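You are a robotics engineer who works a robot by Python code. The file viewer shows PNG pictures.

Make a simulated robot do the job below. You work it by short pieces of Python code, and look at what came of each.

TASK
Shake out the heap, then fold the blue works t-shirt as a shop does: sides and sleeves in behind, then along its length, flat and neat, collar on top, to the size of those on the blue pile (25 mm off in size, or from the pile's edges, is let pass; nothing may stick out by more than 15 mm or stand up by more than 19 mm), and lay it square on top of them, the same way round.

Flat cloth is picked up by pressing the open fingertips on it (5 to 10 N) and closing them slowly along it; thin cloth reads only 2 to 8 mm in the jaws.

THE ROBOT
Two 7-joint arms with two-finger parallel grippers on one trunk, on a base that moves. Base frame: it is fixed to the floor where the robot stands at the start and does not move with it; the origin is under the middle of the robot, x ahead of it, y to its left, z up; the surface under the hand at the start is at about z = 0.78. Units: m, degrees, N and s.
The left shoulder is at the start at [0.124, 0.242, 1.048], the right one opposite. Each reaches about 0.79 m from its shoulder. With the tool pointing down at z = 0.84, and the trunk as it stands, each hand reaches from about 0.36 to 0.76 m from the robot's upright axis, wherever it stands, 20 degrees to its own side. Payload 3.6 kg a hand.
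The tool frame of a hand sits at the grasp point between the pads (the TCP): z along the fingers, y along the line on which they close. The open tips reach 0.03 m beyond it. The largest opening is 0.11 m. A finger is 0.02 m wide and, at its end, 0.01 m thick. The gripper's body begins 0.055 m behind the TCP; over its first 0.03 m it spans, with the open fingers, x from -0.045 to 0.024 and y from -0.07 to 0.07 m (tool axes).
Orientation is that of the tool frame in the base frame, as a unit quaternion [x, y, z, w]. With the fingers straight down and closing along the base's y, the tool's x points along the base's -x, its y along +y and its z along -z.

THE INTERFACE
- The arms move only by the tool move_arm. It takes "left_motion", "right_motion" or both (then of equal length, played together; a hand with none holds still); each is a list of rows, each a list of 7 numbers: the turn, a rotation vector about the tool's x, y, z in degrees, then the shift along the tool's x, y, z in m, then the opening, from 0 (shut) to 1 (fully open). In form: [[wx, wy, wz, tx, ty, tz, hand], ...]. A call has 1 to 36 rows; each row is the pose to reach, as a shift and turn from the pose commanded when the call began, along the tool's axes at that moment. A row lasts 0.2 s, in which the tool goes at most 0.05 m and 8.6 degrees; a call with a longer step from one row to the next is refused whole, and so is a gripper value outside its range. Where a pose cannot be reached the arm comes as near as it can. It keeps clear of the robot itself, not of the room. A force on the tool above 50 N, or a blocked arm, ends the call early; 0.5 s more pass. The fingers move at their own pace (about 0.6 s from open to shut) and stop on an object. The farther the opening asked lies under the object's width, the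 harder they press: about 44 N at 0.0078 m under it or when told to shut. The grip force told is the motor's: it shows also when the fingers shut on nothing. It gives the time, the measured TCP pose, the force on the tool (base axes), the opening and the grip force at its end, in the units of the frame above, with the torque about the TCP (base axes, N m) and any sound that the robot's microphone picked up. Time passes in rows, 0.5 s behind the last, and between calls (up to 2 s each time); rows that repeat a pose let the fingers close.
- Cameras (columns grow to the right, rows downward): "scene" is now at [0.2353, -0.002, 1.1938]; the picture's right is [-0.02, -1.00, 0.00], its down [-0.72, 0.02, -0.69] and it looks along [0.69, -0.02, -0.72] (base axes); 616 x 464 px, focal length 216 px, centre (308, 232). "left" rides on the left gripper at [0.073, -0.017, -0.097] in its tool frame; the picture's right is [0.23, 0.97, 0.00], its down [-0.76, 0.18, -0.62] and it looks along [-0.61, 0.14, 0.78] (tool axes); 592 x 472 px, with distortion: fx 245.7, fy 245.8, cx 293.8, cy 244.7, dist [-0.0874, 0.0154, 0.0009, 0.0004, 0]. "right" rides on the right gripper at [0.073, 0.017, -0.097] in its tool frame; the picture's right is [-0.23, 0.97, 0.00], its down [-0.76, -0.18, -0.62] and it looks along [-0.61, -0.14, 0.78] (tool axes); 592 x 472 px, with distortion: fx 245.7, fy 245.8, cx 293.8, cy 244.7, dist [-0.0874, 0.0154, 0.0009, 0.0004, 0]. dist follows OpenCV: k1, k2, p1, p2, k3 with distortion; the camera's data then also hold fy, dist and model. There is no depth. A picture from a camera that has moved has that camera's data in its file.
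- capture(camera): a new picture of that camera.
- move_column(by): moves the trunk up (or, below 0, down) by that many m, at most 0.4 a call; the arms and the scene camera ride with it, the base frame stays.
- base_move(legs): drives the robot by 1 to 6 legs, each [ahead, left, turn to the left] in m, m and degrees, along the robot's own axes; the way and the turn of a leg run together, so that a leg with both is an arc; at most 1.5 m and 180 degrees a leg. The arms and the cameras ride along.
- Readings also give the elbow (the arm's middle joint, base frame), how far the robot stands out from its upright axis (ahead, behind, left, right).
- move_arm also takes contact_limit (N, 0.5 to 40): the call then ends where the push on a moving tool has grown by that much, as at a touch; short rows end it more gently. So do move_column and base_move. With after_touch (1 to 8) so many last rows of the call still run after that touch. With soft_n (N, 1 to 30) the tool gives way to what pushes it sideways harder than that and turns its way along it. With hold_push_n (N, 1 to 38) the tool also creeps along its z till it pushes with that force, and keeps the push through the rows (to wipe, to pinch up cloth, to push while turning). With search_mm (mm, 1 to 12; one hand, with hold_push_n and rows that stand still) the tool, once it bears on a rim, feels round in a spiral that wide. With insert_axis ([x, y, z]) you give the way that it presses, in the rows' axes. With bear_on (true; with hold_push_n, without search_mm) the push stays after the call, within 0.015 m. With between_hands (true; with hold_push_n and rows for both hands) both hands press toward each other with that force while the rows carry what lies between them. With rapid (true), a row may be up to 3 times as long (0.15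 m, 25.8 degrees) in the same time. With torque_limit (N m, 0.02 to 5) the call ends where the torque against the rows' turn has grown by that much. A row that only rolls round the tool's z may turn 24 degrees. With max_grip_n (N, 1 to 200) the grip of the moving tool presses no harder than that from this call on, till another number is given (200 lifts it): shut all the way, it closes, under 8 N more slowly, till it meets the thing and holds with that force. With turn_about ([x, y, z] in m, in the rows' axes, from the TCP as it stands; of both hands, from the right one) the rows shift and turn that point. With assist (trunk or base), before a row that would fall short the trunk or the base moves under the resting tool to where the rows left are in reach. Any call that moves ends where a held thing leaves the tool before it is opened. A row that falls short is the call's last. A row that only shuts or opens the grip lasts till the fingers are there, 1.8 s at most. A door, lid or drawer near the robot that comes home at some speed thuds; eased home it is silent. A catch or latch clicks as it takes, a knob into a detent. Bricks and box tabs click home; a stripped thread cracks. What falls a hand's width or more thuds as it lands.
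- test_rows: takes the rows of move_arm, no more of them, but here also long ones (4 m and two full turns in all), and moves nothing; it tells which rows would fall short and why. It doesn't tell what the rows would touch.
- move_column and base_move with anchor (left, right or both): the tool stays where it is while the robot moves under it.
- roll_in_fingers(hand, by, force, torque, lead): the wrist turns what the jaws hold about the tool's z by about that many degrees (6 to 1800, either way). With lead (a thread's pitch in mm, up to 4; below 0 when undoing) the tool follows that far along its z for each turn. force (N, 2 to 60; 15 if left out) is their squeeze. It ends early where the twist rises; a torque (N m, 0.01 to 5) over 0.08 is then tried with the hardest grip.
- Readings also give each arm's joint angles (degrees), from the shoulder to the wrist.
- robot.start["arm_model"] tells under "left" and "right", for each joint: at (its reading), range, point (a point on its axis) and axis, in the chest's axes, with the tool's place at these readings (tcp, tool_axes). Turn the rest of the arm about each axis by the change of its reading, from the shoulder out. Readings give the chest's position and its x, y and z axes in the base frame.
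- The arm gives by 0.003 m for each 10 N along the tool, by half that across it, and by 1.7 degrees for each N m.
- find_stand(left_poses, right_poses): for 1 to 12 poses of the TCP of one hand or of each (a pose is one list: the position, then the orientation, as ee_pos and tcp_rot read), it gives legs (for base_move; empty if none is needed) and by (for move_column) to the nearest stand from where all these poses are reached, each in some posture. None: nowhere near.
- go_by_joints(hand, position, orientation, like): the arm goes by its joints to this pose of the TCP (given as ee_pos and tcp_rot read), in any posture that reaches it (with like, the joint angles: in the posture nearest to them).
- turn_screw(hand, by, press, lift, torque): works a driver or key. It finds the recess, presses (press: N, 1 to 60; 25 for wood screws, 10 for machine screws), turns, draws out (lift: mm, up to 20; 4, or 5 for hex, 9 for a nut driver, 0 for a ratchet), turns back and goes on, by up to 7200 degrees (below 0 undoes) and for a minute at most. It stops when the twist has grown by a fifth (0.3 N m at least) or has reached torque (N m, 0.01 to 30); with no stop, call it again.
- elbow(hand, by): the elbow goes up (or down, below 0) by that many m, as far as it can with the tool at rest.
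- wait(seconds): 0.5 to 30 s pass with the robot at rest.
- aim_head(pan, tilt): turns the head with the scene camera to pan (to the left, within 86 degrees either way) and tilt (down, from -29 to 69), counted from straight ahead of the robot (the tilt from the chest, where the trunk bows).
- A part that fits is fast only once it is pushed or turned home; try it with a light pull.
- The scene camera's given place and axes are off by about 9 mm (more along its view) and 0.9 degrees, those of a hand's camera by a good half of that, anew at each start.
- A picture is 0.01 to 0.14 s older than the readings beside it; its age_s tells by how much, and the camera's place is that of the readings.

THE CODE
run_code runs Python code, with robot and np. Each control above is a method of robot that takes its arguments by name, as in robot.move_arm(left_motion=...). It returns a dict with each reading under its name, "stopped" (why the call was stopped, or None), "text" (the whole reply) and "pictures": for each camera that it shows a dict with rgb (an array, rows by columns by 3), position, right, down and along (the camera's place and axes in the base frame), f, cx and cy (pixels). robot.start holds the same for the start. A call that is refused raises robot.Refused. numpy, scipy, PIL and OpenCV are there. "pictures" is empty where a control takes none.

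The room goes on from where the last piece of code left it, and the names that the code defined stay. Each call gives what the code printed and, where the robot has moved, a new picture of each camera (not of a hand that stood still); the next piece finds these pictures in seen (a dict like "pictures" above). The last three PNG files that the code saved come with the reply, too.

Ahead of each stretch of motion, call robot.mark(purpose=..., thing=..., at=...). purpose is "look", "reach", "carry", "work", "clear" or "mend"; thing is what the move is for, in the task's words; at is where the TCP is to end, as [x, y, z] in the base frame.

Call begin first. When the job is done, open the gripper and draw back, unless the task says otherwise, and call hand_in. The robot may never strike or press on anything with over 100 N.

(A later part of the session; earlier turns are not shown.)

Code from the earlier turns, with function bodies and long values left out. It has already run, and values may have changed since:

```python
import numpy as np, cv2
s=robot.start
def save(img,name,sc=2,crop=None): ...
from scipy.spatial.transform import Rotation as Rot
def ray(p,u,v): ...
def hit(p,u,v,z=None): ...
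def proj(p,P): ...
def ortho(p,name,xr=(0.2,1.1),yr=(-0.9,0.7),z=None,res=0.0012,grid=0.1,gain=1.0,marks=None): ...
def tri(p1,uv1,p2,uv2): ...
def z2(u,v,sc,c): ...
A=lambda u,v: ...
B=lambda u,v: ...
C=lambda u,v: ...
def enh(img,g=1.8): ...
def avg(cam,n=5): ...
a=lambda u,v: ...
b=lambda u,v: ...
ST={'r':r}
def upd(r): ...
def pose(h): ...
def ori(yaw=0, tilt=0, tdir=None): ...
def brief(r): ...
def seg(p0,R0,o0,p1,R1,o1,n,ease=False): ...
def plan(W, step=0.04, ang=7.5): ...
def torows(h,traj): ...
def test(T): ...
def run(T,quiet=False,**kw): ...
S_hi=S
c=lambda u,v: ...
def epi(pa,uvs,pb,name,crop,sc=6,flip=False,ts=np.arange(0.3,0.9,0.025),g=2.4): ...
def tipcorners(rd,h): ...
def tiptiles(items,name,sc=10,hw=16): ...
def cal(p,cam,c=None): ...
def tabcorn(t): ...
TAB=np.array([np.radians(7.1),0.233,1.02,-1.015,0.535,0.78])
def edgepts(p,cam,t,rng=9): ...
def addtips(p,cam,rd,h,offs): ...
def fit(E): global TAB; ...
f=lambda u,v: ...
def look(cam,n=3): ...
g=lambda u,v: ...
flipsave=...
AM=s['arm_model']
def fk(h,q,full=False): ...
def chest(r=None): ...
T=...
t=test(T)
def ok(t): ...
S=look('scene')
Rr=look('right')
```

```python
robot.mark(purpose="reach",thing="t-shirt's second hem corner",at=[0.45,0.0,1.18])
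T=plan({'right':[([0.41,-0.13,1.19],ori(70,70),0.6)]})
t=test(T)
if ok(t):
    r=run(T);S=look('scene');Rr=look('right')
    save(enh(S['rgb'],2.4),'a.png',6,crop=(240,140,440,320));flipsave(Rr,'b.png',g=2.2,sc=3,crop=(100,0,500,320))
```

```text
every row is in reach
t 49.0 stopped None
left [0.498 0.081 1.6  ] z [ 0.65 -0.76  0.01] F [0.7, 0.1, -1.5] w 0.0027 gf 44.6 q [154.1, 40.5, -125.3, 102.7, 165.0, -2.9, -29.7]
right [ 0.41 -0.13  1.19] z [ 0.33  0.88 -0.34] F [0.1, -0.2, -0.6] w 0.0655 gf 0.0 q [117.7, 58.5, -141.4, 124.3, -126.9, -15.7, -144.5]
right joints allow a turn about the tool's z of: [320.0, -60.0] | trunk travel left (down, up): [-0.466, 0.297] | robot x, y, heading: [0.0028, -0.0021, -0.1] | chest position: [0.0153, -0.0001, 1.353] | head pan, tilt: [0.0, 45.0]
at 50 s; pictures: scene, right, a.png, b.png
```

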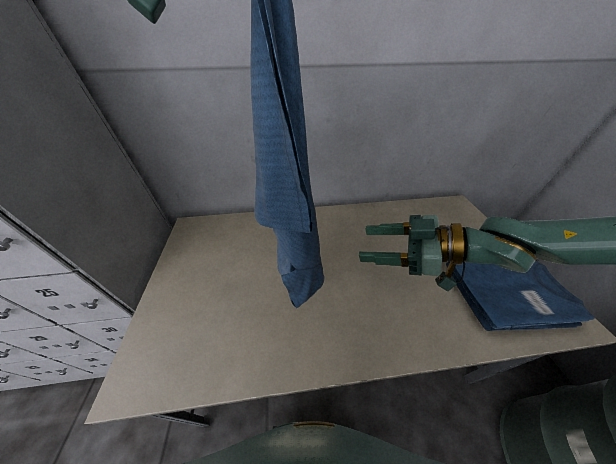

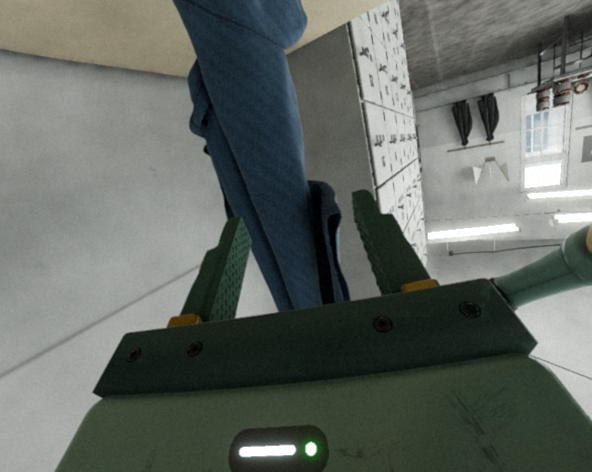

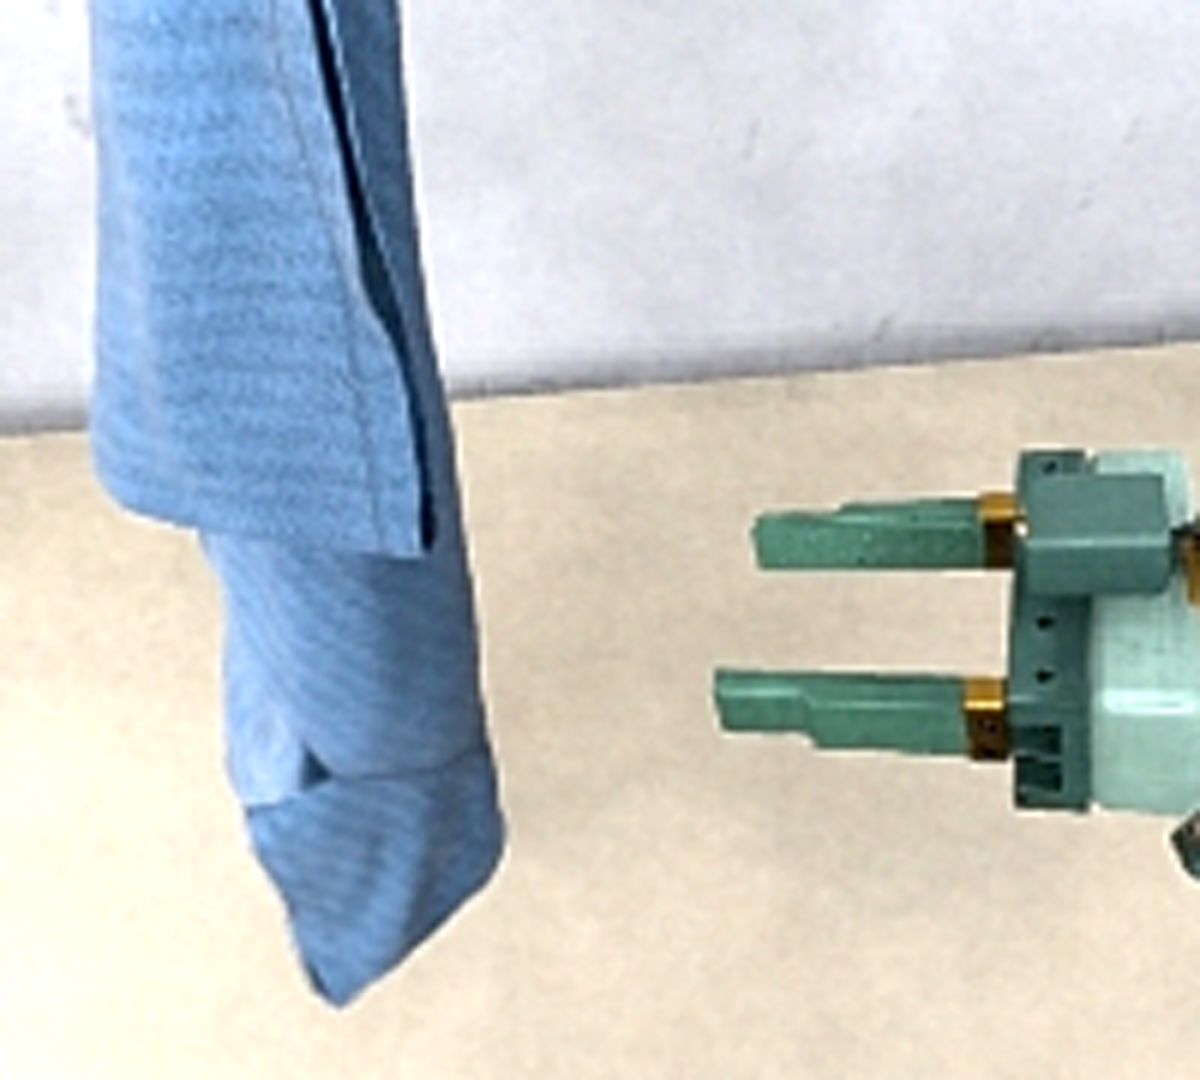

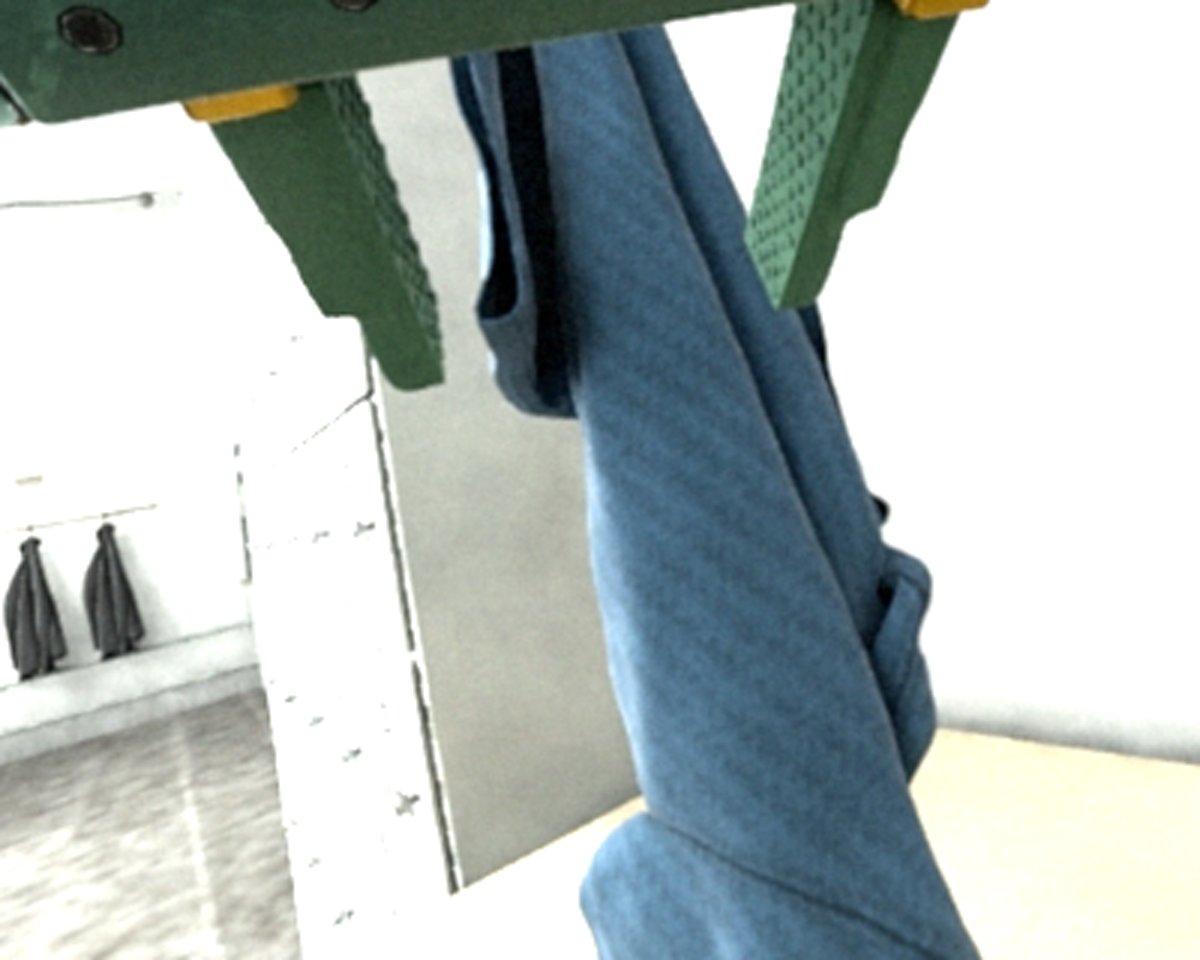

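```python
S=look('scene');Rr=look('right')
save(enh(S['rgb'],2.4),'a.png',6,crop=(240,140,440,320));flipsave(Rr,'b.png',g=2.2,sc=3,crop=(100,0,500,320))
a=lambda u,v:z2(u,v,6,(240,140));b=lambda u,v:(500-(u+.5)/3-.5,320-(v+.5)/3-.5)
print('corner',tri(S,a(424,552),Rr,b(490,318)))
print('flap bottom left',tri(S,a(110,500),Rr,b(520,408)))
print('hem up',tri(S,a(375,310),Rr,b(478,130)))
print('seam',tri(S,a(330,778),Rr,b(650,812)),tri(S,a(488,748),Rr,b(900,930)))
```

```text
corner (array([0.42878386, 0.0021427 , 1.20277253]), np.float64(0.0053955375682768454))
flap bottom left (array([0.47358983, 0.11716029, 1.18367601]), np.float64(0.0036043053846722935))
hem up (array([0.44436548, 0.01818049, 1.28492841]), np.float64(0.0003735122511609999))
seam (array([0.46464056, 0.04287671, 1.0259901 ]), np.float64(0.0079698693767016)) (array([ 0.50210122, -0.03100882,  0.99825695]), np.float64(0.008679551379504236))
at 50 s; pictures: a.png, b.png
```

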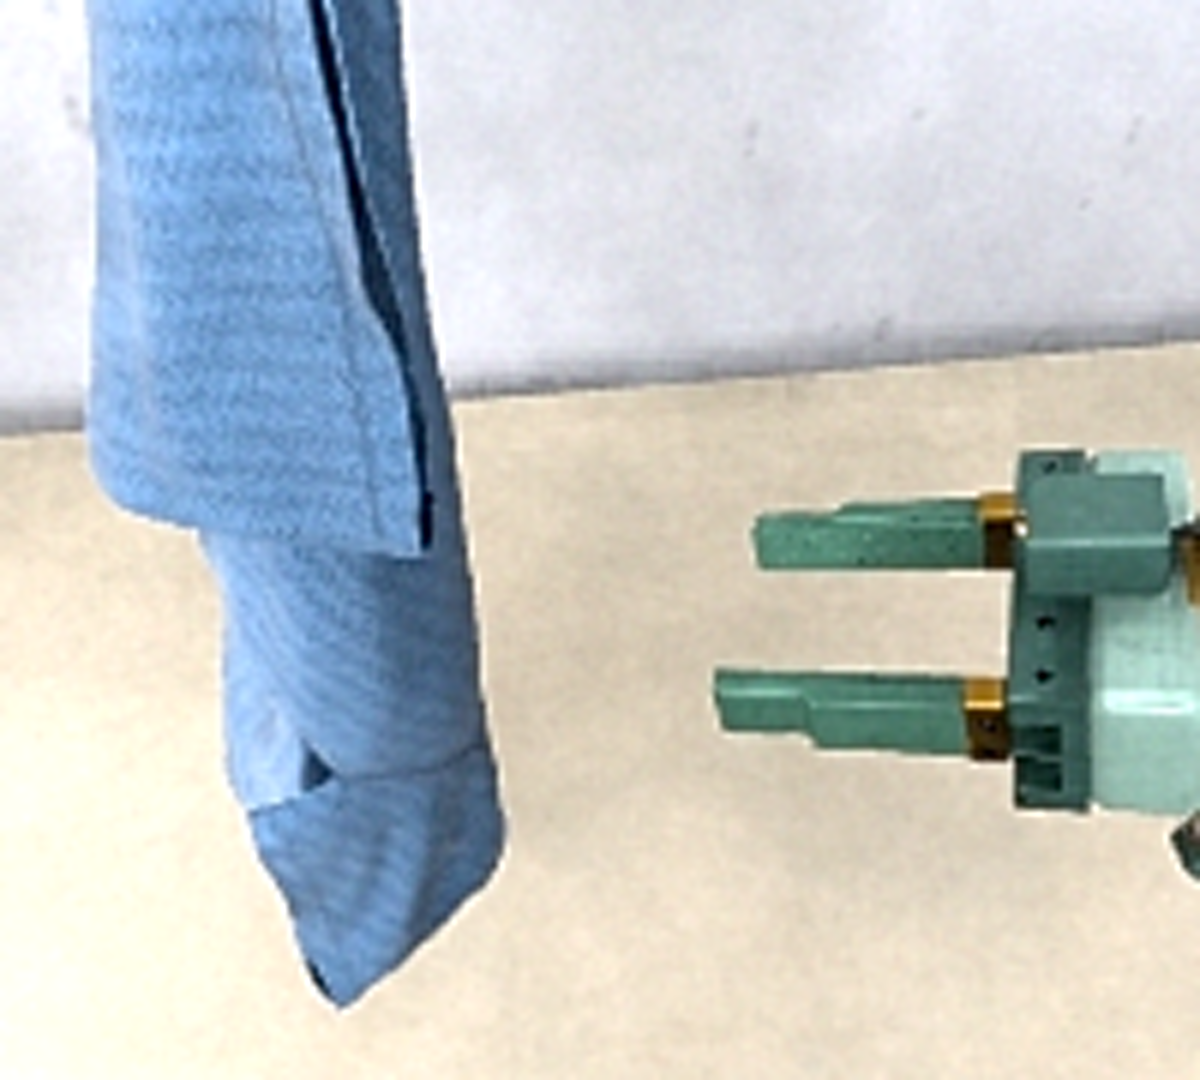

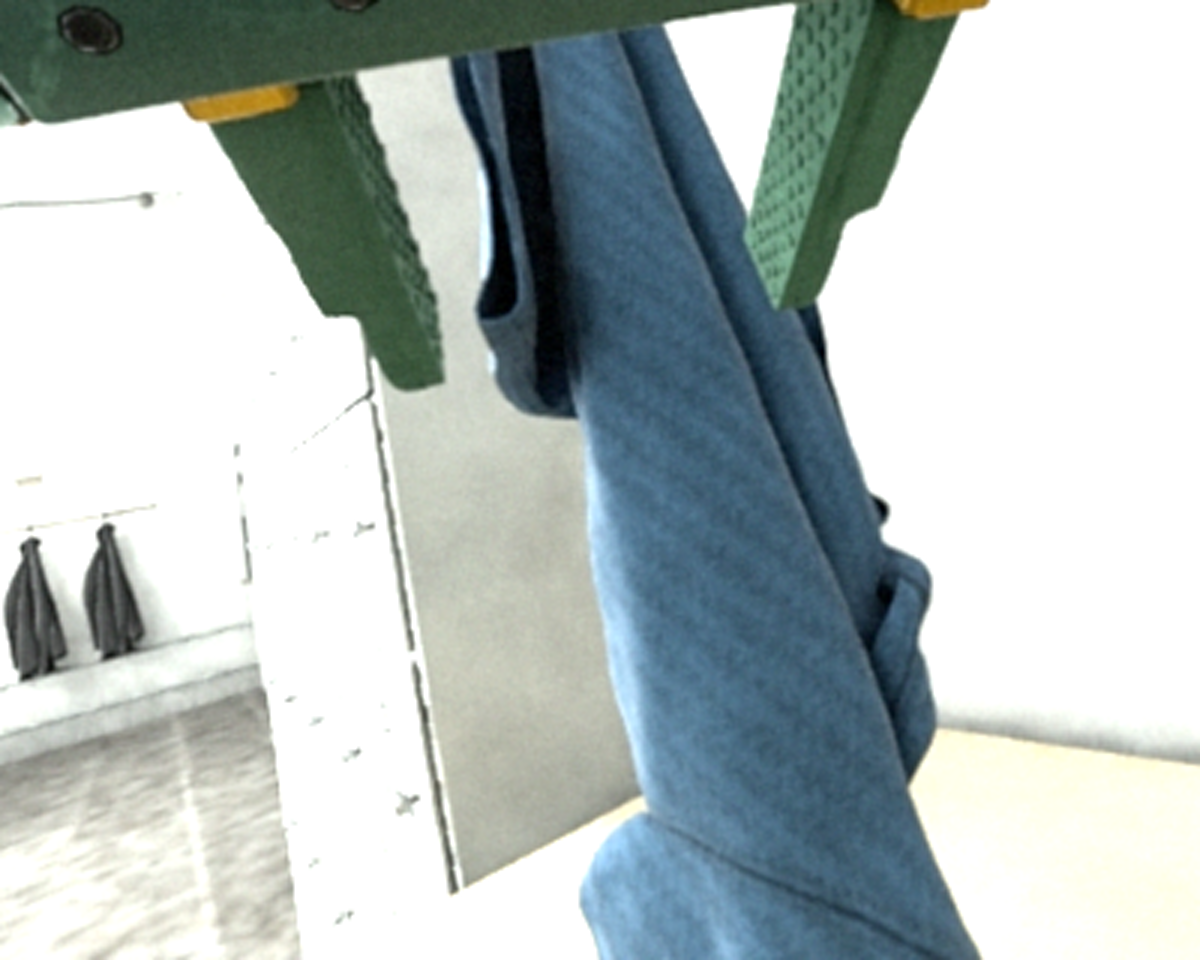

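```python
G=np.array([0.433,0.013,1.216]);Rg=ori(69,98);zg=Rg.as_matrix()[:,2]
T=plan({'right':[(G-0.065*zg,Rg,0.42),(G,Rg,0.42,3),(None,None,0.0,3),(None,None,0.0,1)]})
t=test(T)
if ok(t):
    robot.mark(purpose="reach",thing="t-shirt's second hem corner",at=G.tolist())
    r=run(T);Rr=look('right');flipsave(Rr,'b.png',g=2.2,sc=4,crop=(150,60,450,320))
```

```text
every row is in reach
t 53.0 stopped None
left [0.498 0.081 1.6  ] z [ 0.64 -0.76  0.01] F [0.3, 0.4, -1.3] w 0.0027 gf 44.6 q [153.9, 40.6, -125.2, 102.7, 163.7, -2.9, -28.5]
right [0.433 0.013 1.217] z [0.35 0.93 0.14] F [-0.2, -0.4, -0.7] w 0.0027 gf 44.3 q [51.6, 40.0, -72.4, 113.8, -130.8, -6.2, -167.7]
right joints allow a turn about the tool's z of: [360.0, -30.0] | trunk travel left (down, up): [-0.466, 0.297] | robot x, y, heading: [0.0028, -0.0021, -0.1] | chest position: [0.0151, 0.0001, 1.3535] | head pan, tilt: [0.0, 45.0]
at 53 s; pictures: scene, right, b.png
```

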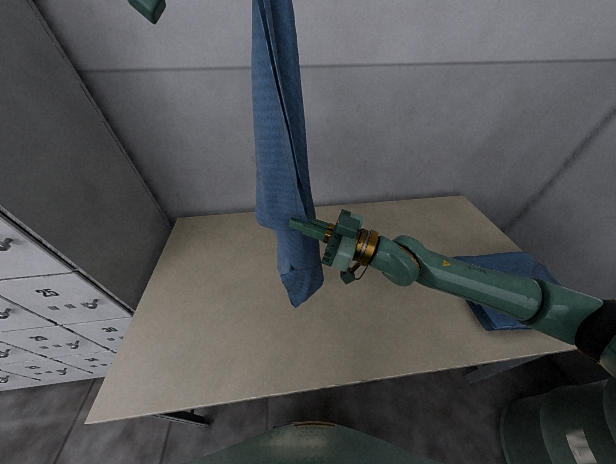

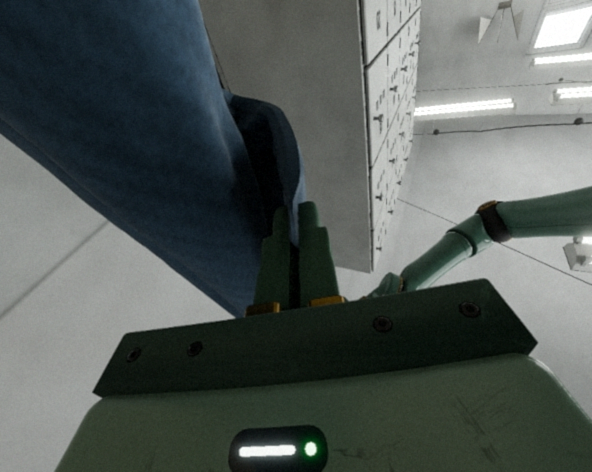

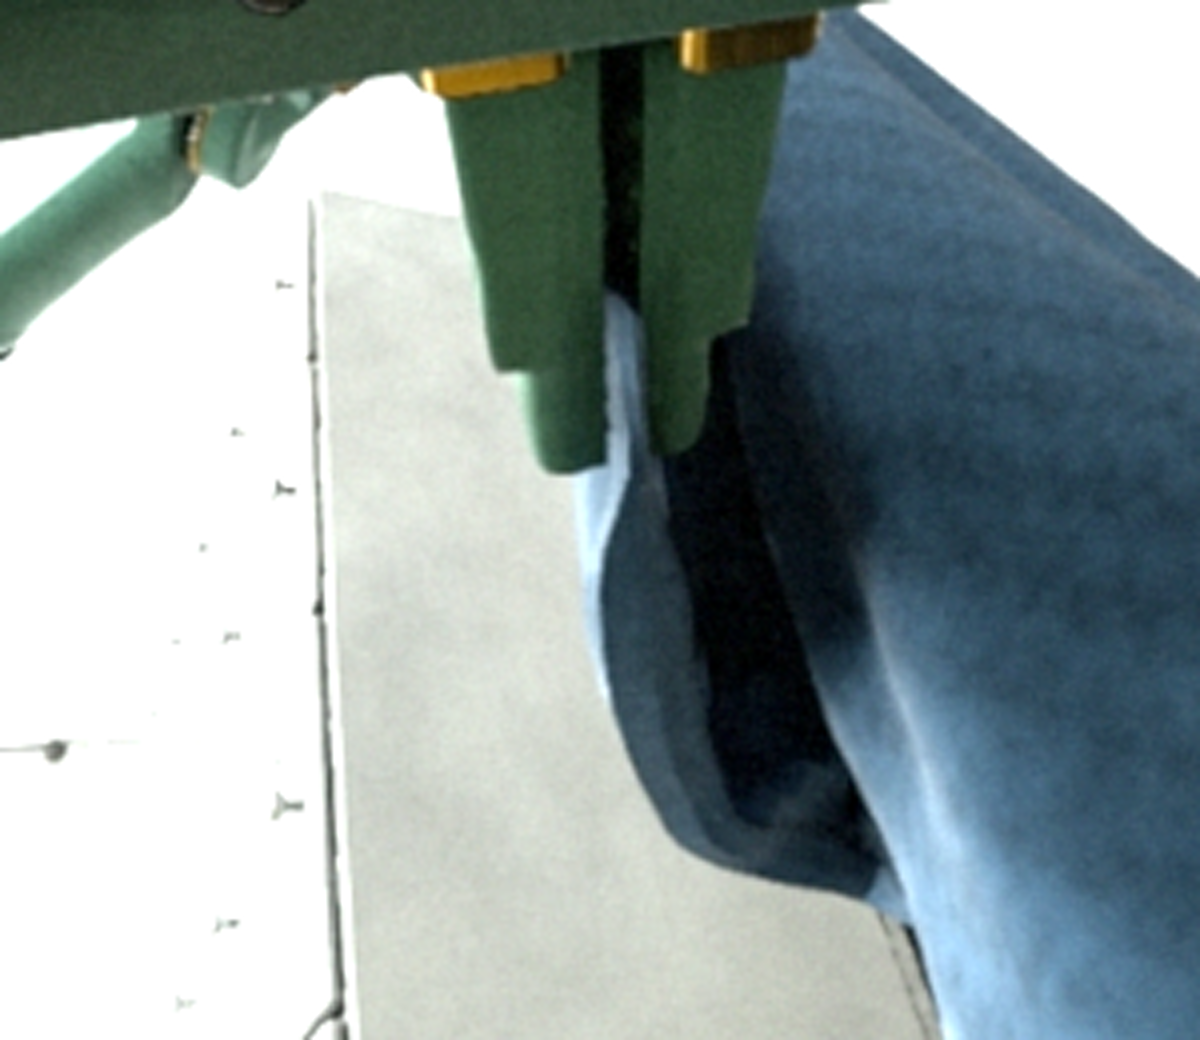

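```python
def patch(p,R,d=0.018): return np.array(p)-R.apply([0,0,d])   # TCP for a wanted place of the pinch
def span(T,d=0.018): return np.array([np.linalg.norm(a[0]+a[1].apply([0,0,d])-b[0]-b[1].apply([0,0,d])) for a,b in zip(T['left'],T['right'])])
def mk(yl,tl,yr,tr,z=1.55,x=0.47):
    Rl1,Rr1=ori(-55,80),ori(69,90);Rl,Rr_=ori(yl,tl),ori(yr,tr)
    return plan({'left':[(patch([0.50,0.13,1.59],Rl1),Rl1,0.0),(patch([x,0.19,z],Rl),Rl,0.0)],
            'right':[(patch([0.44,-0.12,1.33],Rr1),Rr1,0.0),(patch([x,-0.19,z],Rr_),Rr_,0.0)]})
for args in[(-65,60,65,60),(-70,45,70,45),(-60,75,60,75)]:
    T=mk(*args);print(args,span(T).max().round(3));test(T)
```

```text
(-65, 60, 65, 60) 0.38
every row is in reach
(-70, 45, 70, 45) 0.38
every row is in reach
(-60, 75, 60, 75) 0.38
every row is in reach
at 53 s; pictures: scene
```

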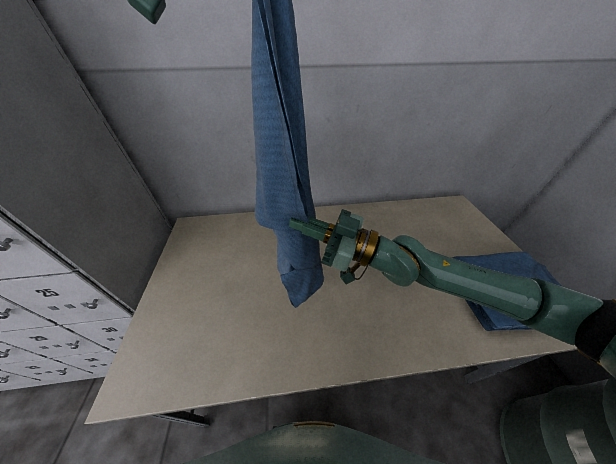

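```python
robot.mark(purpose="work",thing="blue works t-shirt: open it out by its hem corners",at=[0.47,-0.2,1.56])
T=mk(-70,55,70,55,z=1.55);r=run(T)
S=look('scene',1);save(enh(S['rgb'],2.0),'a.png',2)
```

```text
t 56.2 stopped None
left [0.465 0.205 1.56 ] z [ 0.28 -0.77 -0.57] F [0.0, -0.1, -0.5] w 0.0027 gf 43.6 q [126.0, 49.3, -79.7, 77.8, 163.7, -95.8, 3.6]
right [ 0.464 -0.203  1.56 ] z [ 0.28  0.77 -0.57] F [0.1, 0.7, -1.1] w 0.0027 gf 43.5 q [160.3, 40.8, -138.8, 78.3, -162.5, -79.8, -28.4]
left joints allow a turn about the tool's z of: [230.0, -170.0] | right joints allow a turn about the tool's z of: [200.0, -140.0] | trunk travel left (down, up): [-0.466, 0.297] | robot x, y, heading: [0.0028, -0.0021, -0.1] | chest position: [0.0153, 0.0004, 1.3531] | head pan, tilt: [0.0, 45.0]
at 57 s; pictures: scene, right, left, a.png
```

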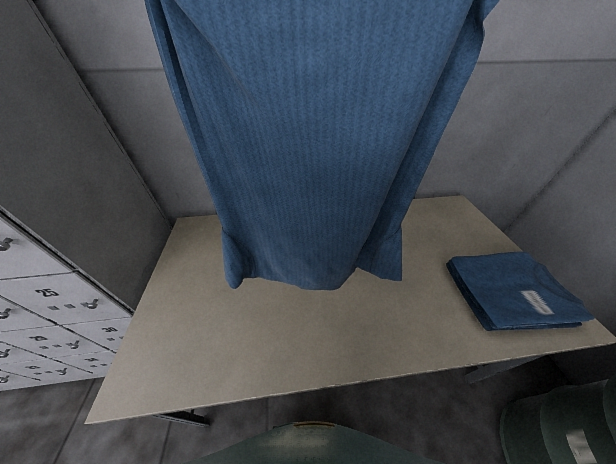

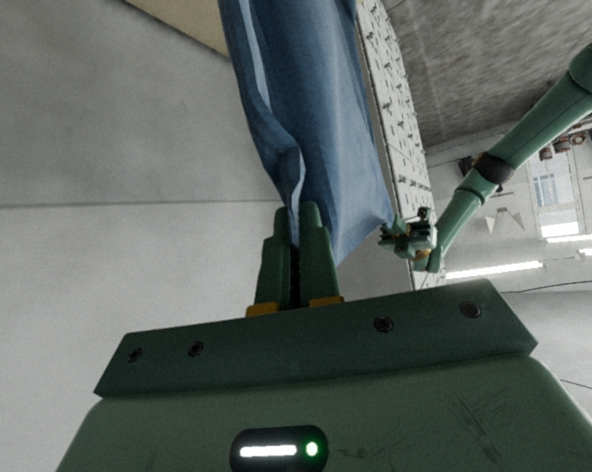

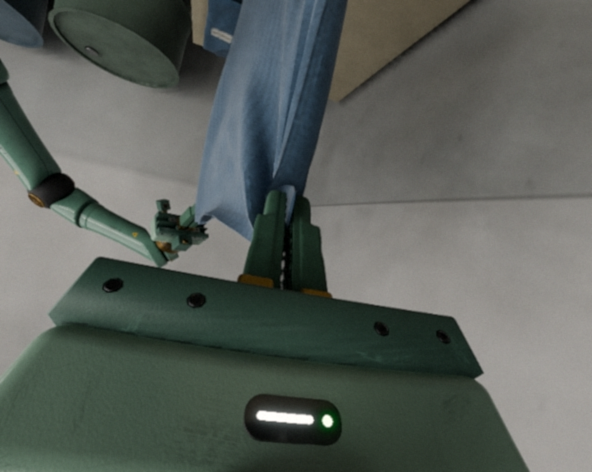

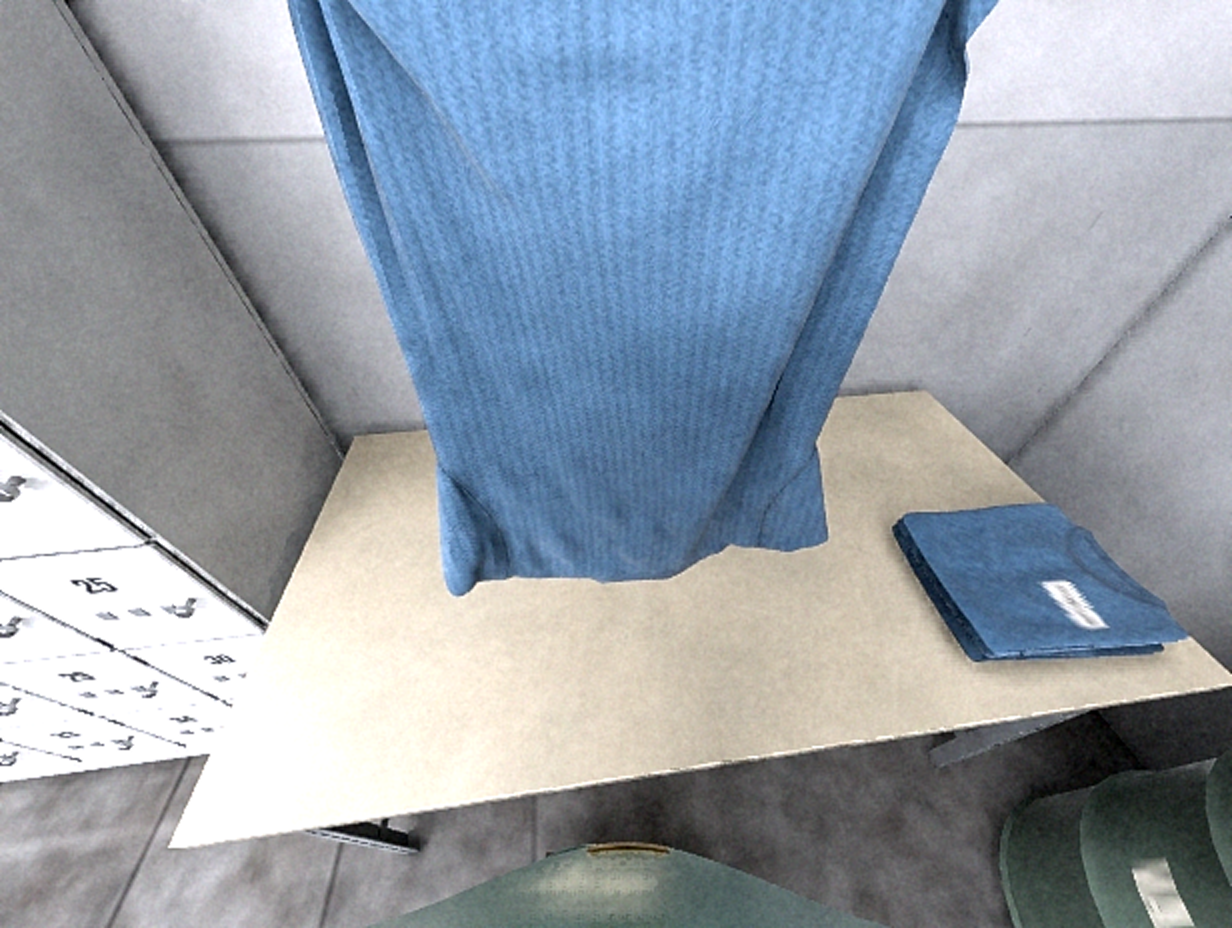

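```python
print(ST['r']['chest axes'])
robot.mark(purpose="work",thing="blue works t-shirt: draw the hem taut",at=[0.465,-0.23,1.56])
pl,Rl=pose('left');pr,Rr_=pose('right')
T=plan({'left':[(pl+[0,0.035,0],None,0.0,7)],'right':[(pr+[0,-0.035,0],None,0.0,7)]})
r=run(T,contact_limit=2.5)
print(np.linalg.norm(pose('left')[0]+pose('left')[1].apply([0,0,.018])-pose('right')[0]-pose('right')[1].apply([0,0,.018])))
```

```text
[[0.9992, 0.0, -0.0404], [0.0, 1.0, -0.0003], [0.0404, 0.0003, 0.9992]]
t 59.0 stopped stopped in row 7 (right hand): the force on the tool changed by as much as was asked; the commanded pose now lies on the row's line, as far along as the tool got
left [0.464 0.228 1.561] z [ 0.28 -0.77 -0.57] F [0.2, -2.2, -0.4] w 0.0027 gf 44.0 q [121.9, 50.3, -72.7, 75.7, 163.5, -102.4, 6.0]
right [ 0.465 -0.229  1.56 ] z [ 0.28  0.77 -0.57] F [-0.1, 2.1, -1.1] w 0.0027 gf 43.9 q [158.8, 43.7, -136.7, 75.9, -163.8, -84.4, -26.8]
left joints allow a turn about the tool's z of: [230.0, -160.0] | right joints allow a turn about the tool's z of: [200.0, -140.0] | trunk travel left (down, up): [-0.466, 0.297] | robot x, y, heading: [0.0028, -0.0021, -0.1] | chest position: [0.015, 0.0001, 1.3535] | head pan, tilt: [0.0, 45.0] | stopped in row 7 (right hand): the force on the tool changed by as much as was asked; the commanded pose now lies on the row's line, as far along as the tool got
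0.4295312110342181
at 59 s; pictures: scene, right, left
```

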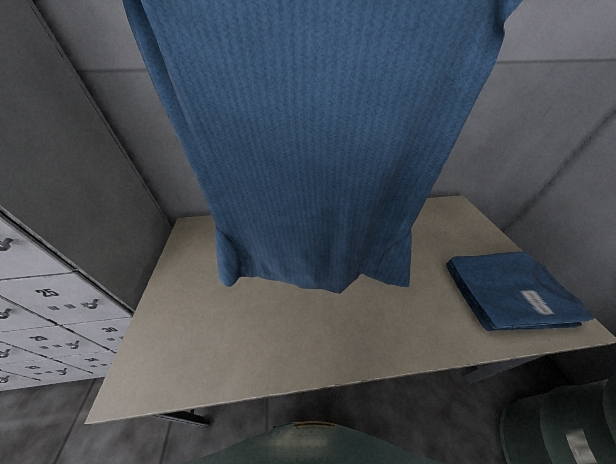

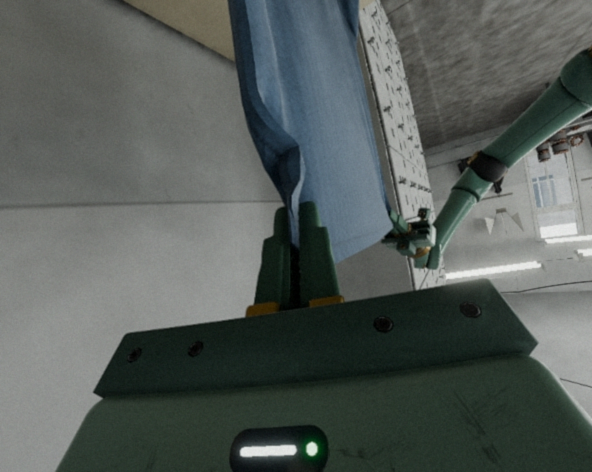

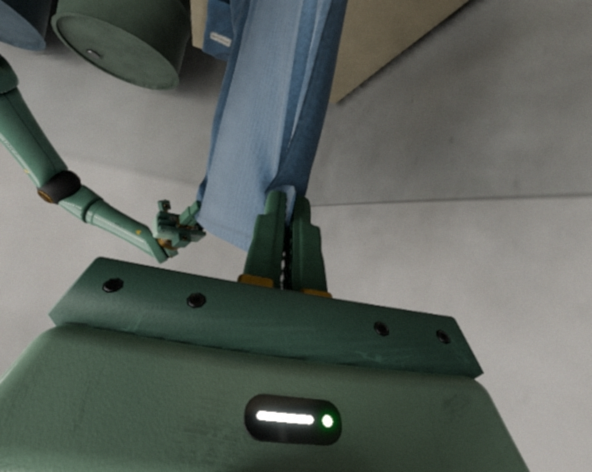

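```python
TH=TAB[0];THd=np.degrees(TH);RT=Rot.from_euler('z',TH)
def Tw(u,v,z): return RT.apply([u,v,z])
def wT(p): return RT.inv().apply(p)
def oT(yaw=0,tilt=0,tdir=None): return RT*ori(yaw,tilt,tdir)
def chest_model(zc,base):
    # base=(u,v,heading in T frame); returns chest pos,rot in base frame
    x=np.interp(zc,[0.887,1.053,1.353,1.65],[0.156,0.1057,0.015,0.0]);b=np.interp(zc,[0.887,1.053,1.353,1.65],[25,17,2.3,0])
    Rb=RT*Rot.from_euler('z',base[2],degrees=True)
    return Tw(base[0],base[1],0)+Rb.apply([x,0,zc]),(Rb*Rot.from_euler('y',b,degrees=True)).as_matrix()
def ik(h,p,R,q0,ch,it=60):
    cp,cR=ch;pt=cR.T@(np.array(p)-cp);Rt=cR.T@R.as_matrix();q=np.array(q0,float);rg=np.array(AM[h]['range']);mid=rg.mean(1);hw=(rg[:,1]-rg[:,0])/2
    for i in range(it):
        P,Rc,pts,axs=fk(h,q,True);e=np.r_[pt-P,0.25*Rot.from_matrix(Rt@Rc.T).as_rotvec()]
        if np.linalg.norm(e)<3e-4 and i>3: break
        J=np.vstack([np.cross(axs,P-pts).T,0.25*axs.T]);x=(q-mid)/hw
        Wt=np.diag(1/(1+30*np.clip(np.abs(x)-0.85,0,1)/0.15*1.0))
        Ji=Wt@J.T@np.linalg.inv(J@Wt@J.T+2e-4*np.eye(6))
        dq=Ji@e+(np.eye(7)-Ji@J)@(-0.08*x**7)*(i<it-15)
        dq*=min(1,0.3/np.abs(dq).max());q=np.clip(q+np.degrees(dq),rg[:,0],rg[:,1])
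    return q,np.linalg.norm(e[:3]),np.degrees(np.linalg.norm(e[3:])/0.25),cp+cR@pts[3]
def follow(h,seq,q0,n=6,show=True):
    # seq: [(p,R,zc,base)]
    q=q0;worst=0
    for a,b in zip(seq[:-1],seq[1:]):
        w=0
        for i in range(1,n+1):
            s_=i/n;p=a[0]+(b[0]-a[0])*s_;R=a[1]*Rot.from_rotvec((a[1].inv()*b[1]).as_rotvec()*s_)
            ch=chest_model(a[2]+(b[2]-a[2])*s_,np.array(a[3])+(np.array(b[3])-np.array(a[3]))*s_)
            q,ep,er,el=ik(h,p,R,q,ch);w=max(w,ep+er*0.002)
        if show: print(' ',h,wT(b[0]).round(2),'q',q.round(0),'err %.3f'%w,'elbow',wT(el).round(2))
        worst=max(worst,w)
    return q,worst
b0=(0.0025,-0.0024,-7.26)
def stage(u,v,z,R): return patch(Tw(u,v,z),R)
for hd in(-35,-50):
  print('heading',hd)
  B1=(0.0,0.15,hd);B2=(0.0,-0.10,hd)
  for h,u,Rs in(('left',0.72,[oT(-135,45,-60),oT(-135,35,-40),oT(-135,30,-20)]),('right',0.29,[oT(20,35,-10),oT(10,20,-10),oT(0,10,0)])):
    p,R=pose(h);Rb=Rot.from_euler('z',hd-b0[2],degrees=True);p1=Rb.apply(p)+Tw(0,0.15,0)
    seq=[(p,R,1.353,b0),(p1,Rb*R,1.353,B1),(stage(u,0.27,1.48,Rs[0]),Rs[0],1.353,B1),(stage(u,-0.10,1.12,Rs[1]),Rs[1],1.353,B1),(stage(u,-0.10,1.12,Rs[1]),Rs[1],1.353,B2),(stage(u,-0.10,1.12,Rs[1]),Rs[1],1.05,B2),(stage(u,-0.36,0.80,Rs[2]),Rs[2],1.05,B2)]
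    follow(h,seq,ST['r'][h+'_joint angles'])
```

```text
heading -35
  left [0.51 0.07 1.56] q [ 100.   37.  -29.   76.  153. -132.   33.] err 0.000 elbow [0.47 0.33 1.41]
  left [0.71 0.28 1.49] q [ 102.   56.  -34.   56.  126. -133.  -52.] err 0.000 elbow [0.46 0.43 1.41]
  left [ 0.71 -0.09  1.13] q [ 74.  13. -50.  40.  64. -74. -59.] err 0.000 elbow [0.44 0.19 1.27]
  left [ 0.71 -0.09  1.13] q [ 51.  56. -40.  87.  81. -80. -58.] err 0.000 elbow [0.44 0.19 1.24]
  left [ 0.71 -0.09  1.13] q [ 110.   60.  -44.   91.  127. -134.  -26.] err 0.000 elbow [0.53 0.14 1.07]
  left [ 0.71 -0.36  0.82] q [  84.   23.  -61.   71.   70. -100.  -29.] err 0.000 elbow [ 0.53 -0.05  0.94]
  right [ 0.25 -0.3   1.56] q [ 160.   42. -140.   76. -160.  -84.  -29.] err 0.000 elbow [-0.13 -0.29  1.57]
  right [0.28 0.27 1.49] q [ 170.  -23. -102.   60. -164.  -88.   54.] err 0.130 elbow [0.03 0.02 1.62]
  right [ 0.28 -0.1   1.14] q [ 126.   12. -131.  124. -116.   50. -124.] err 0.119 elbow [ 0.08 -0.26  1.51]
  right [ 0.28 -0.1   1.14] q [  95.  -20.  -98.  107. -142.  103. -128.] err 0.000 elbow [ 0.2  -0.37  1.36]
  right [ 0.28 -0.1   1.14] q [ 158.  -18.  -65.   89. -101.  116. -146.] err 0.000 elbow [ 0.17 -0.37  1.28]
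  right [ 0.29 -0.36  0.82] q [ 120.   22. -110.  133. -125.   81. -125.] err 0.000 elbow [ 0.15 -0.61  1.1 ]
heading -50
  left [ 0.47 -0.06  1.56] q [ 100.   37.  -29.   76.  153. -132.   33.] err 0.000 elbow [0.5  0.2  1.41]
  left [0.71 0.28 1.49] q [ 130.   83.  -70.   67.  139. -131.  -49.] err 0.000 elbow [0.47 0.44 1.4 ]
  left [ 0.71 -0.09  1.13] q [ 88.  48. -95.  71.  84. -63. -36.] err 0.000 elbow [0.52 0.24 1.33]
  left [ 0.71 -0.09  1.13] q [ 84.  90. -93. 100.  86. -55. -52.] err 0.000 elbow [0.46 0.21 1.35]
  left [ 0.71 -0.09  1.13] q [ 115.   87.  -48.   98.  135. -135.  -27.] err 0.000 elbow [0.53 0.13 1.07]
  left [ 0.71 -0.36  0.82] q [ 86.  54. -71.  92.  79. -95. -19.] err 0.000 elbow [ 0.57 -0.04  0.98]
  right [ 0.12 -0.35  1.56] q [ 160.   42. -140.   76. -160.  -84.  -29.] err 0.000 elbow [-0.24 -0.24  1.57]
  right [0.28 0.27 1.49] q [ 170.  -23.  -94.   59. -164.  -83.   45.] err 0.112 elbow [-0.01  0.02  1.62]
  right [ 0.28 -0.1   1.14] q [ 149.  -23. -147.  111. -160.   -7.  -35.] err 0.097 elbow [ 0.05 -0.08  1.57]
  right [ 0.28 -0.1   1.14] q [ 170.  -23. -114.  108. -164.  -14.    9.] err 0.202 elbow [-0.01 -0.24  1.62]
  right [ 0.28 -0.1   1.14] q [ 170.  -20.  -85.   75. -164.  -90.   64.] err 0.149 elbow [ 0.08 -0.36  1.3 ]
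  right [ 0.29 -0.36  0.82] q [ 168.  -23. -140.  118. -164.  -13.  -10.] err 0.126 elbow [ 0.1  -0.38  1.28]
at 59 s; pictures: none, as the robot has not moved
```

```python
def emul(p,R,zc,base):
    cp,cR=chest_model(zc,base);c0,R0=chest();M=R0@cR.T
    return c0+M@(np.array(p)-cp),Rot.from_matrix(M)*R
def etest(seq):
    # seq: list of (zc,base,{hand:(p,R)})
    T={h:[(*emul(*w[h],zc,b),0.0) for zc,b,w in seq] for h in seq[0][2]}
    t=robot.test_rows(**{h+'_motion':torows(h,T[h]) for h in T});print(t['text'][:700]);return t
def hem(v,z,Rl,Rr_,uc=0.50,sp=0.424): return {'left':(patch(Tw(uc+sp/2,v,z),Rl),Rl),'right':(patch(Tw(uc-sp/2,v,z),Rr_),Rr_)}
for hd,ub,dv0,dv1 in[(-35,-0.08,-0.03,-0.05),(-42,-0.08,-0.08,-0.08),(-42,-0.05,-0.08,-0.12)]:
    print('---',hd,ub,dv0,dv1)
    Rl=oT(-165,35,-25);Rr_=oT(10,35,10);Rr2=oT(0,20,40)
    B1=(ub,0.24-dv0,hd);B2=(-0.02,-0.12-dv1,hd)
    seq=[(1.353,B1,hem(0.24,1.50,oT(-150,35,-50),oT(10,45,10))),(1.353,B1,hem(0.24,1.45,Rl,Rr_)),(1.353,B1,hem(0.05,1.33,Rl,Rr_)),(1.353,B1,hem(-0.12,1.19,oT(-165,45,-35),Rr2)),
         (1.353,B2,hem(-0.12,1.19,oT(-165,45,-35),Rr2)),(1.25,B2,hem(-0.12,1.19,oT(-165,45,-35),Rr2)),(1.25,B2,hem(-0.30,1.03,oT(-165,45,-35),Rr2)),(1.05,B2,hem(-0.30,1.03,oT(-165,45,-35),Rr2)),(1.05,B2,hem(-0.42,0.80,oT(-165,35,-20),Rr2))]
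    etest(seq)
```

```text
--- -35 -0.08 -0.03 -0.05
left hand would fall short: row 1, 2, 3, 4, 5 (row 1: the arm is stretched; short by 0.125 m and 32.0 degrees; another posture of the arm reaches the last pose; with assist the robot looks for a place from which the rows are in reach)
right hand would fall short: row 1, 2, 3, 4, 5, 6, 7, 8, 9 (row 1: joint 1, 3, 5 at its end (1 is at the shoulder); short by 0.347 m and 22.0 degrees; another posture of the arm reaches the last pose; with assist the robot looks for a place from which the rows are in reach)
--- -42 -0.08 -0.08 -0.08
left hand would fall short: row 1, 2, 3, 4, 5 (row 1: the arm is stretched; short by 0.11 m and 25.0 degrees; another posture of the arm reaches the last pose; with assist the robot looks for a place from which the rows are in reach)
right hand would fall short: row 1, 2, 3, 4, 5, 6, 7, 8, 9 (row 1: joint 1, 5 at its end (1 is at the shoulder); short by 0.323 m and 16.0 degrees; another posture of the arm reaches the last pose; with assist the robot looks for a place from which the rows are in reach)
--- -42 -0.05 -0.08 -0.12
left hand would fall short: row 1, 3, 4, 5 (row 1: the arm is stretched; short by 0.031 m and 8.0 degrees; another posture of the arm reaches the last pose; with assist the robot looks for a place from which the rows are in reach)
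right hand would fall short: row 1, 2, 3, 4, 5, 6, 7, 8, 9 (row 1: joint 1, 5 at its end (1 is at the shoulder); short by 0.33 m and 16.0 degrees; another posture of the arm reaches the last pose; with assist the robot looks for a place from which the rows are in reach)
at 61 s; pictures: scene
```

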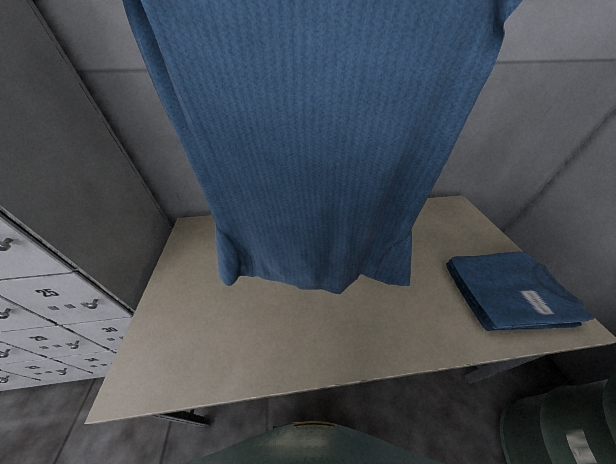

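```python
Sh=cal(S_hi,'scene');save(enh(Sh['rgb'],2.5),'a.png',4,crop=(100,350,380,464))
print('foot',wT(hit(Sh,210,425,z=0.02)).round(2),wT(hit(Sh,160,416,z=0.02)).round(2),'right',wT(hit(Sh,468,383,z=0.02)).round(2))
def etest2(seq,n=4,quiet=False):
    T={h:[] for h in seq[0][2]}
    for h in T:
        cur=pose(h)
        for zc,b,w in seq:
            p,R=emul(*w[h],zc,b);T[h]+=seg(*cur,0.0,p,R,0.0,n);cur=(p,R)
    t=robot.test_rows(**{h+'_motion':torows(h,T[h]) for h in T})
    print('   ',t['text'].replace('; with assist the robot looks for a place from which the rows are in reach','').replace(' (1 is at the shoulder)','')[:600]);return t
for hd in(-42,-50):
  for Rl0,Rl1,Rr0,Rr1 in[(oT(-140,55,-40),oT(-150,55,-35),oT(30,80),oT(20,55,35)),(oT(-120,50,-40),oT(-120,50,-35),oT(45,85),oT(30,60,30)),(oT(-165,50,-25),oT(-165,50,-30),oT(15,90),oT(10,45,20))]:
    B=(-0.04,0.34,hd);print(hd)
    etest2([(1.5,B,hem(0.24,1.47,Rl0,Rr0)),(1.5,B,hem(0.01,1.24,Rl1,Rr1)),(1.1,(-0.02,0.34,hd),hem(0.01,0.82,Rl1,Rr1))])
```

```text
foot [0.27 0.48 0.02] [0.34 0.75 0.02] right [ 0.27 -0.95  0.02]
-42
    right hand would fall short: row 4 (row 4: joint 5 at its end; short by 0.004 m and 0.0 degrees; another posture of the arm reaches the last pose)
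-42
    left hand would fall short: row 8 (row 8: the arm is stretched; short by 0.008 m and 0.0 degrees; another posture of the arm reaches the last pose)
-42
    left hand would fall short: row 8 (row 8: the arm is stretched; short by 0.011 m and 0.0 degrees; another posture of the arm reaches the last pose)
right hand would fall short: row 4, 5, 6 (row 4: joint 4, 5 at its end; short by 0.109 m and 9.0 degrees; another posture of the arm reaches the last pose)
-50
    every row is in reach
-50
    every row is in reach
-50
    right hand would fall short: row 4, 5, 6 (row 4: joint 5 at its end; short by 0.11 m and 8.0 degrees; another posture of the arm reaches the last pose)
at 61 s; pictures: scene, a.png
```

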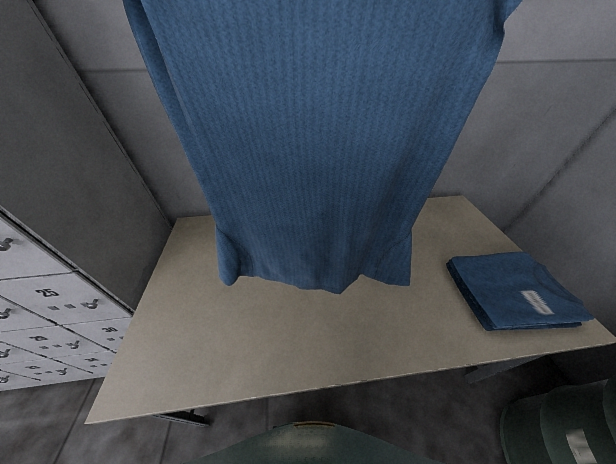

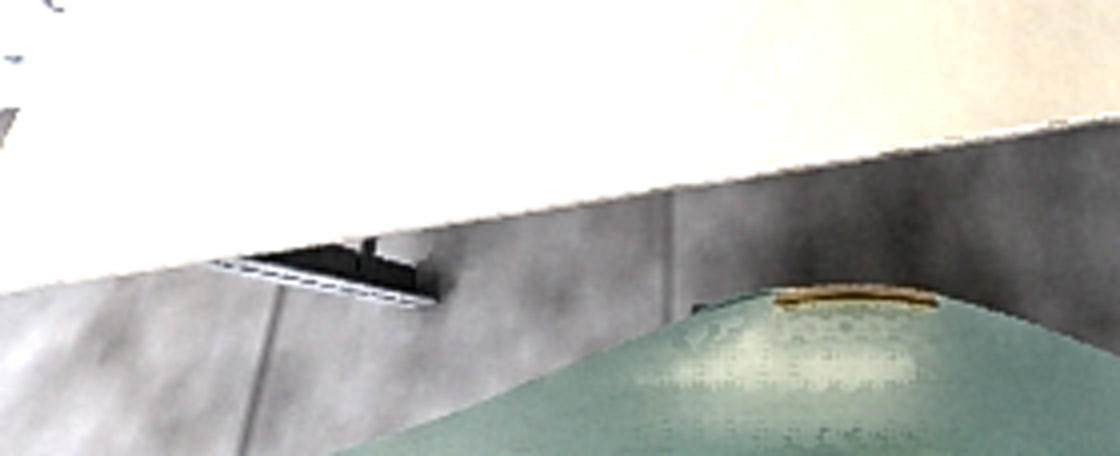

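```python
robot.mark(purpose="work",thing="blue works t-shirt: shake it out",at=[0.465,-0.23,1.62])
r=upd(robot.move_column(by=0.15));brief(r);print(r['chest axes'])
pl,_=pose('left');pr,_=pose('right')
Rl,Rr_=ori(-75,45),ori(70,55)
def pr_(dx,dz): return (patch([0.47+dx,0.211,1.62+dz],Rl),Rl,0.0),(patch([0.47+dx,-0.211,1.62+dz],Rr_),Rr_,0.0)
seq=[(0,0.045),(-0.03,0.0),(0.05,0.06),(-0.05,-0.04),(0.05,0.06),(-0.05,-0.04),(0.05,0.06),(-0.02,-0.02),(0,0),(0,0)]
T={'left':[pr_(*q)[0] for q in seq],'right':[pr_(*q)[1] for q in seq]}
t=test(T)
if ok(t): r=run(T,rapid=True)
```

```text
t 63.8 stopped None
left [0.465 0.228 1.709] z [ 0.28 -0.77 -0.57] F [0.3, -2.0, -0.3] w 0.0027 gf 44.1 q [107.8, 44.2, -51.3, 72.3, 156.3, -114.3, 15.7]
right [ 0.466 -0.229  1.709] z [ 0.28  0.77 -0.57] F [0.3, 2.2, -1.0] w 0.0027 gf 43.9 q [153.7, 42.5, -134.5, 72.3, -164.0, -85.9, -26.6]
trunk travel left (down, up): [-0.616, 0.147] | robot x, y, heading: [0.0028, -0.0021, -0.1] | chest position: [0.003, -0.0, 1.5026] | head pan, tilt: [0.0, 45.0]
[[1.0, 0.0, -0.0062], [0.0, 1.0, 0.0001], [0.0062, -0.0001, 1.0]]
right hand would fall short: row 2, 4, 5, 6, 7, 8 (row 2: joint 3, 5 at its end (1 is at the shoulder); short by 0.025 m and 0.0 degrees; another posture of the arm reaches the last pose; with assist the robot looks for a place from which the rows are in reach)
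at 64 s; pictures: scene, right, left
```

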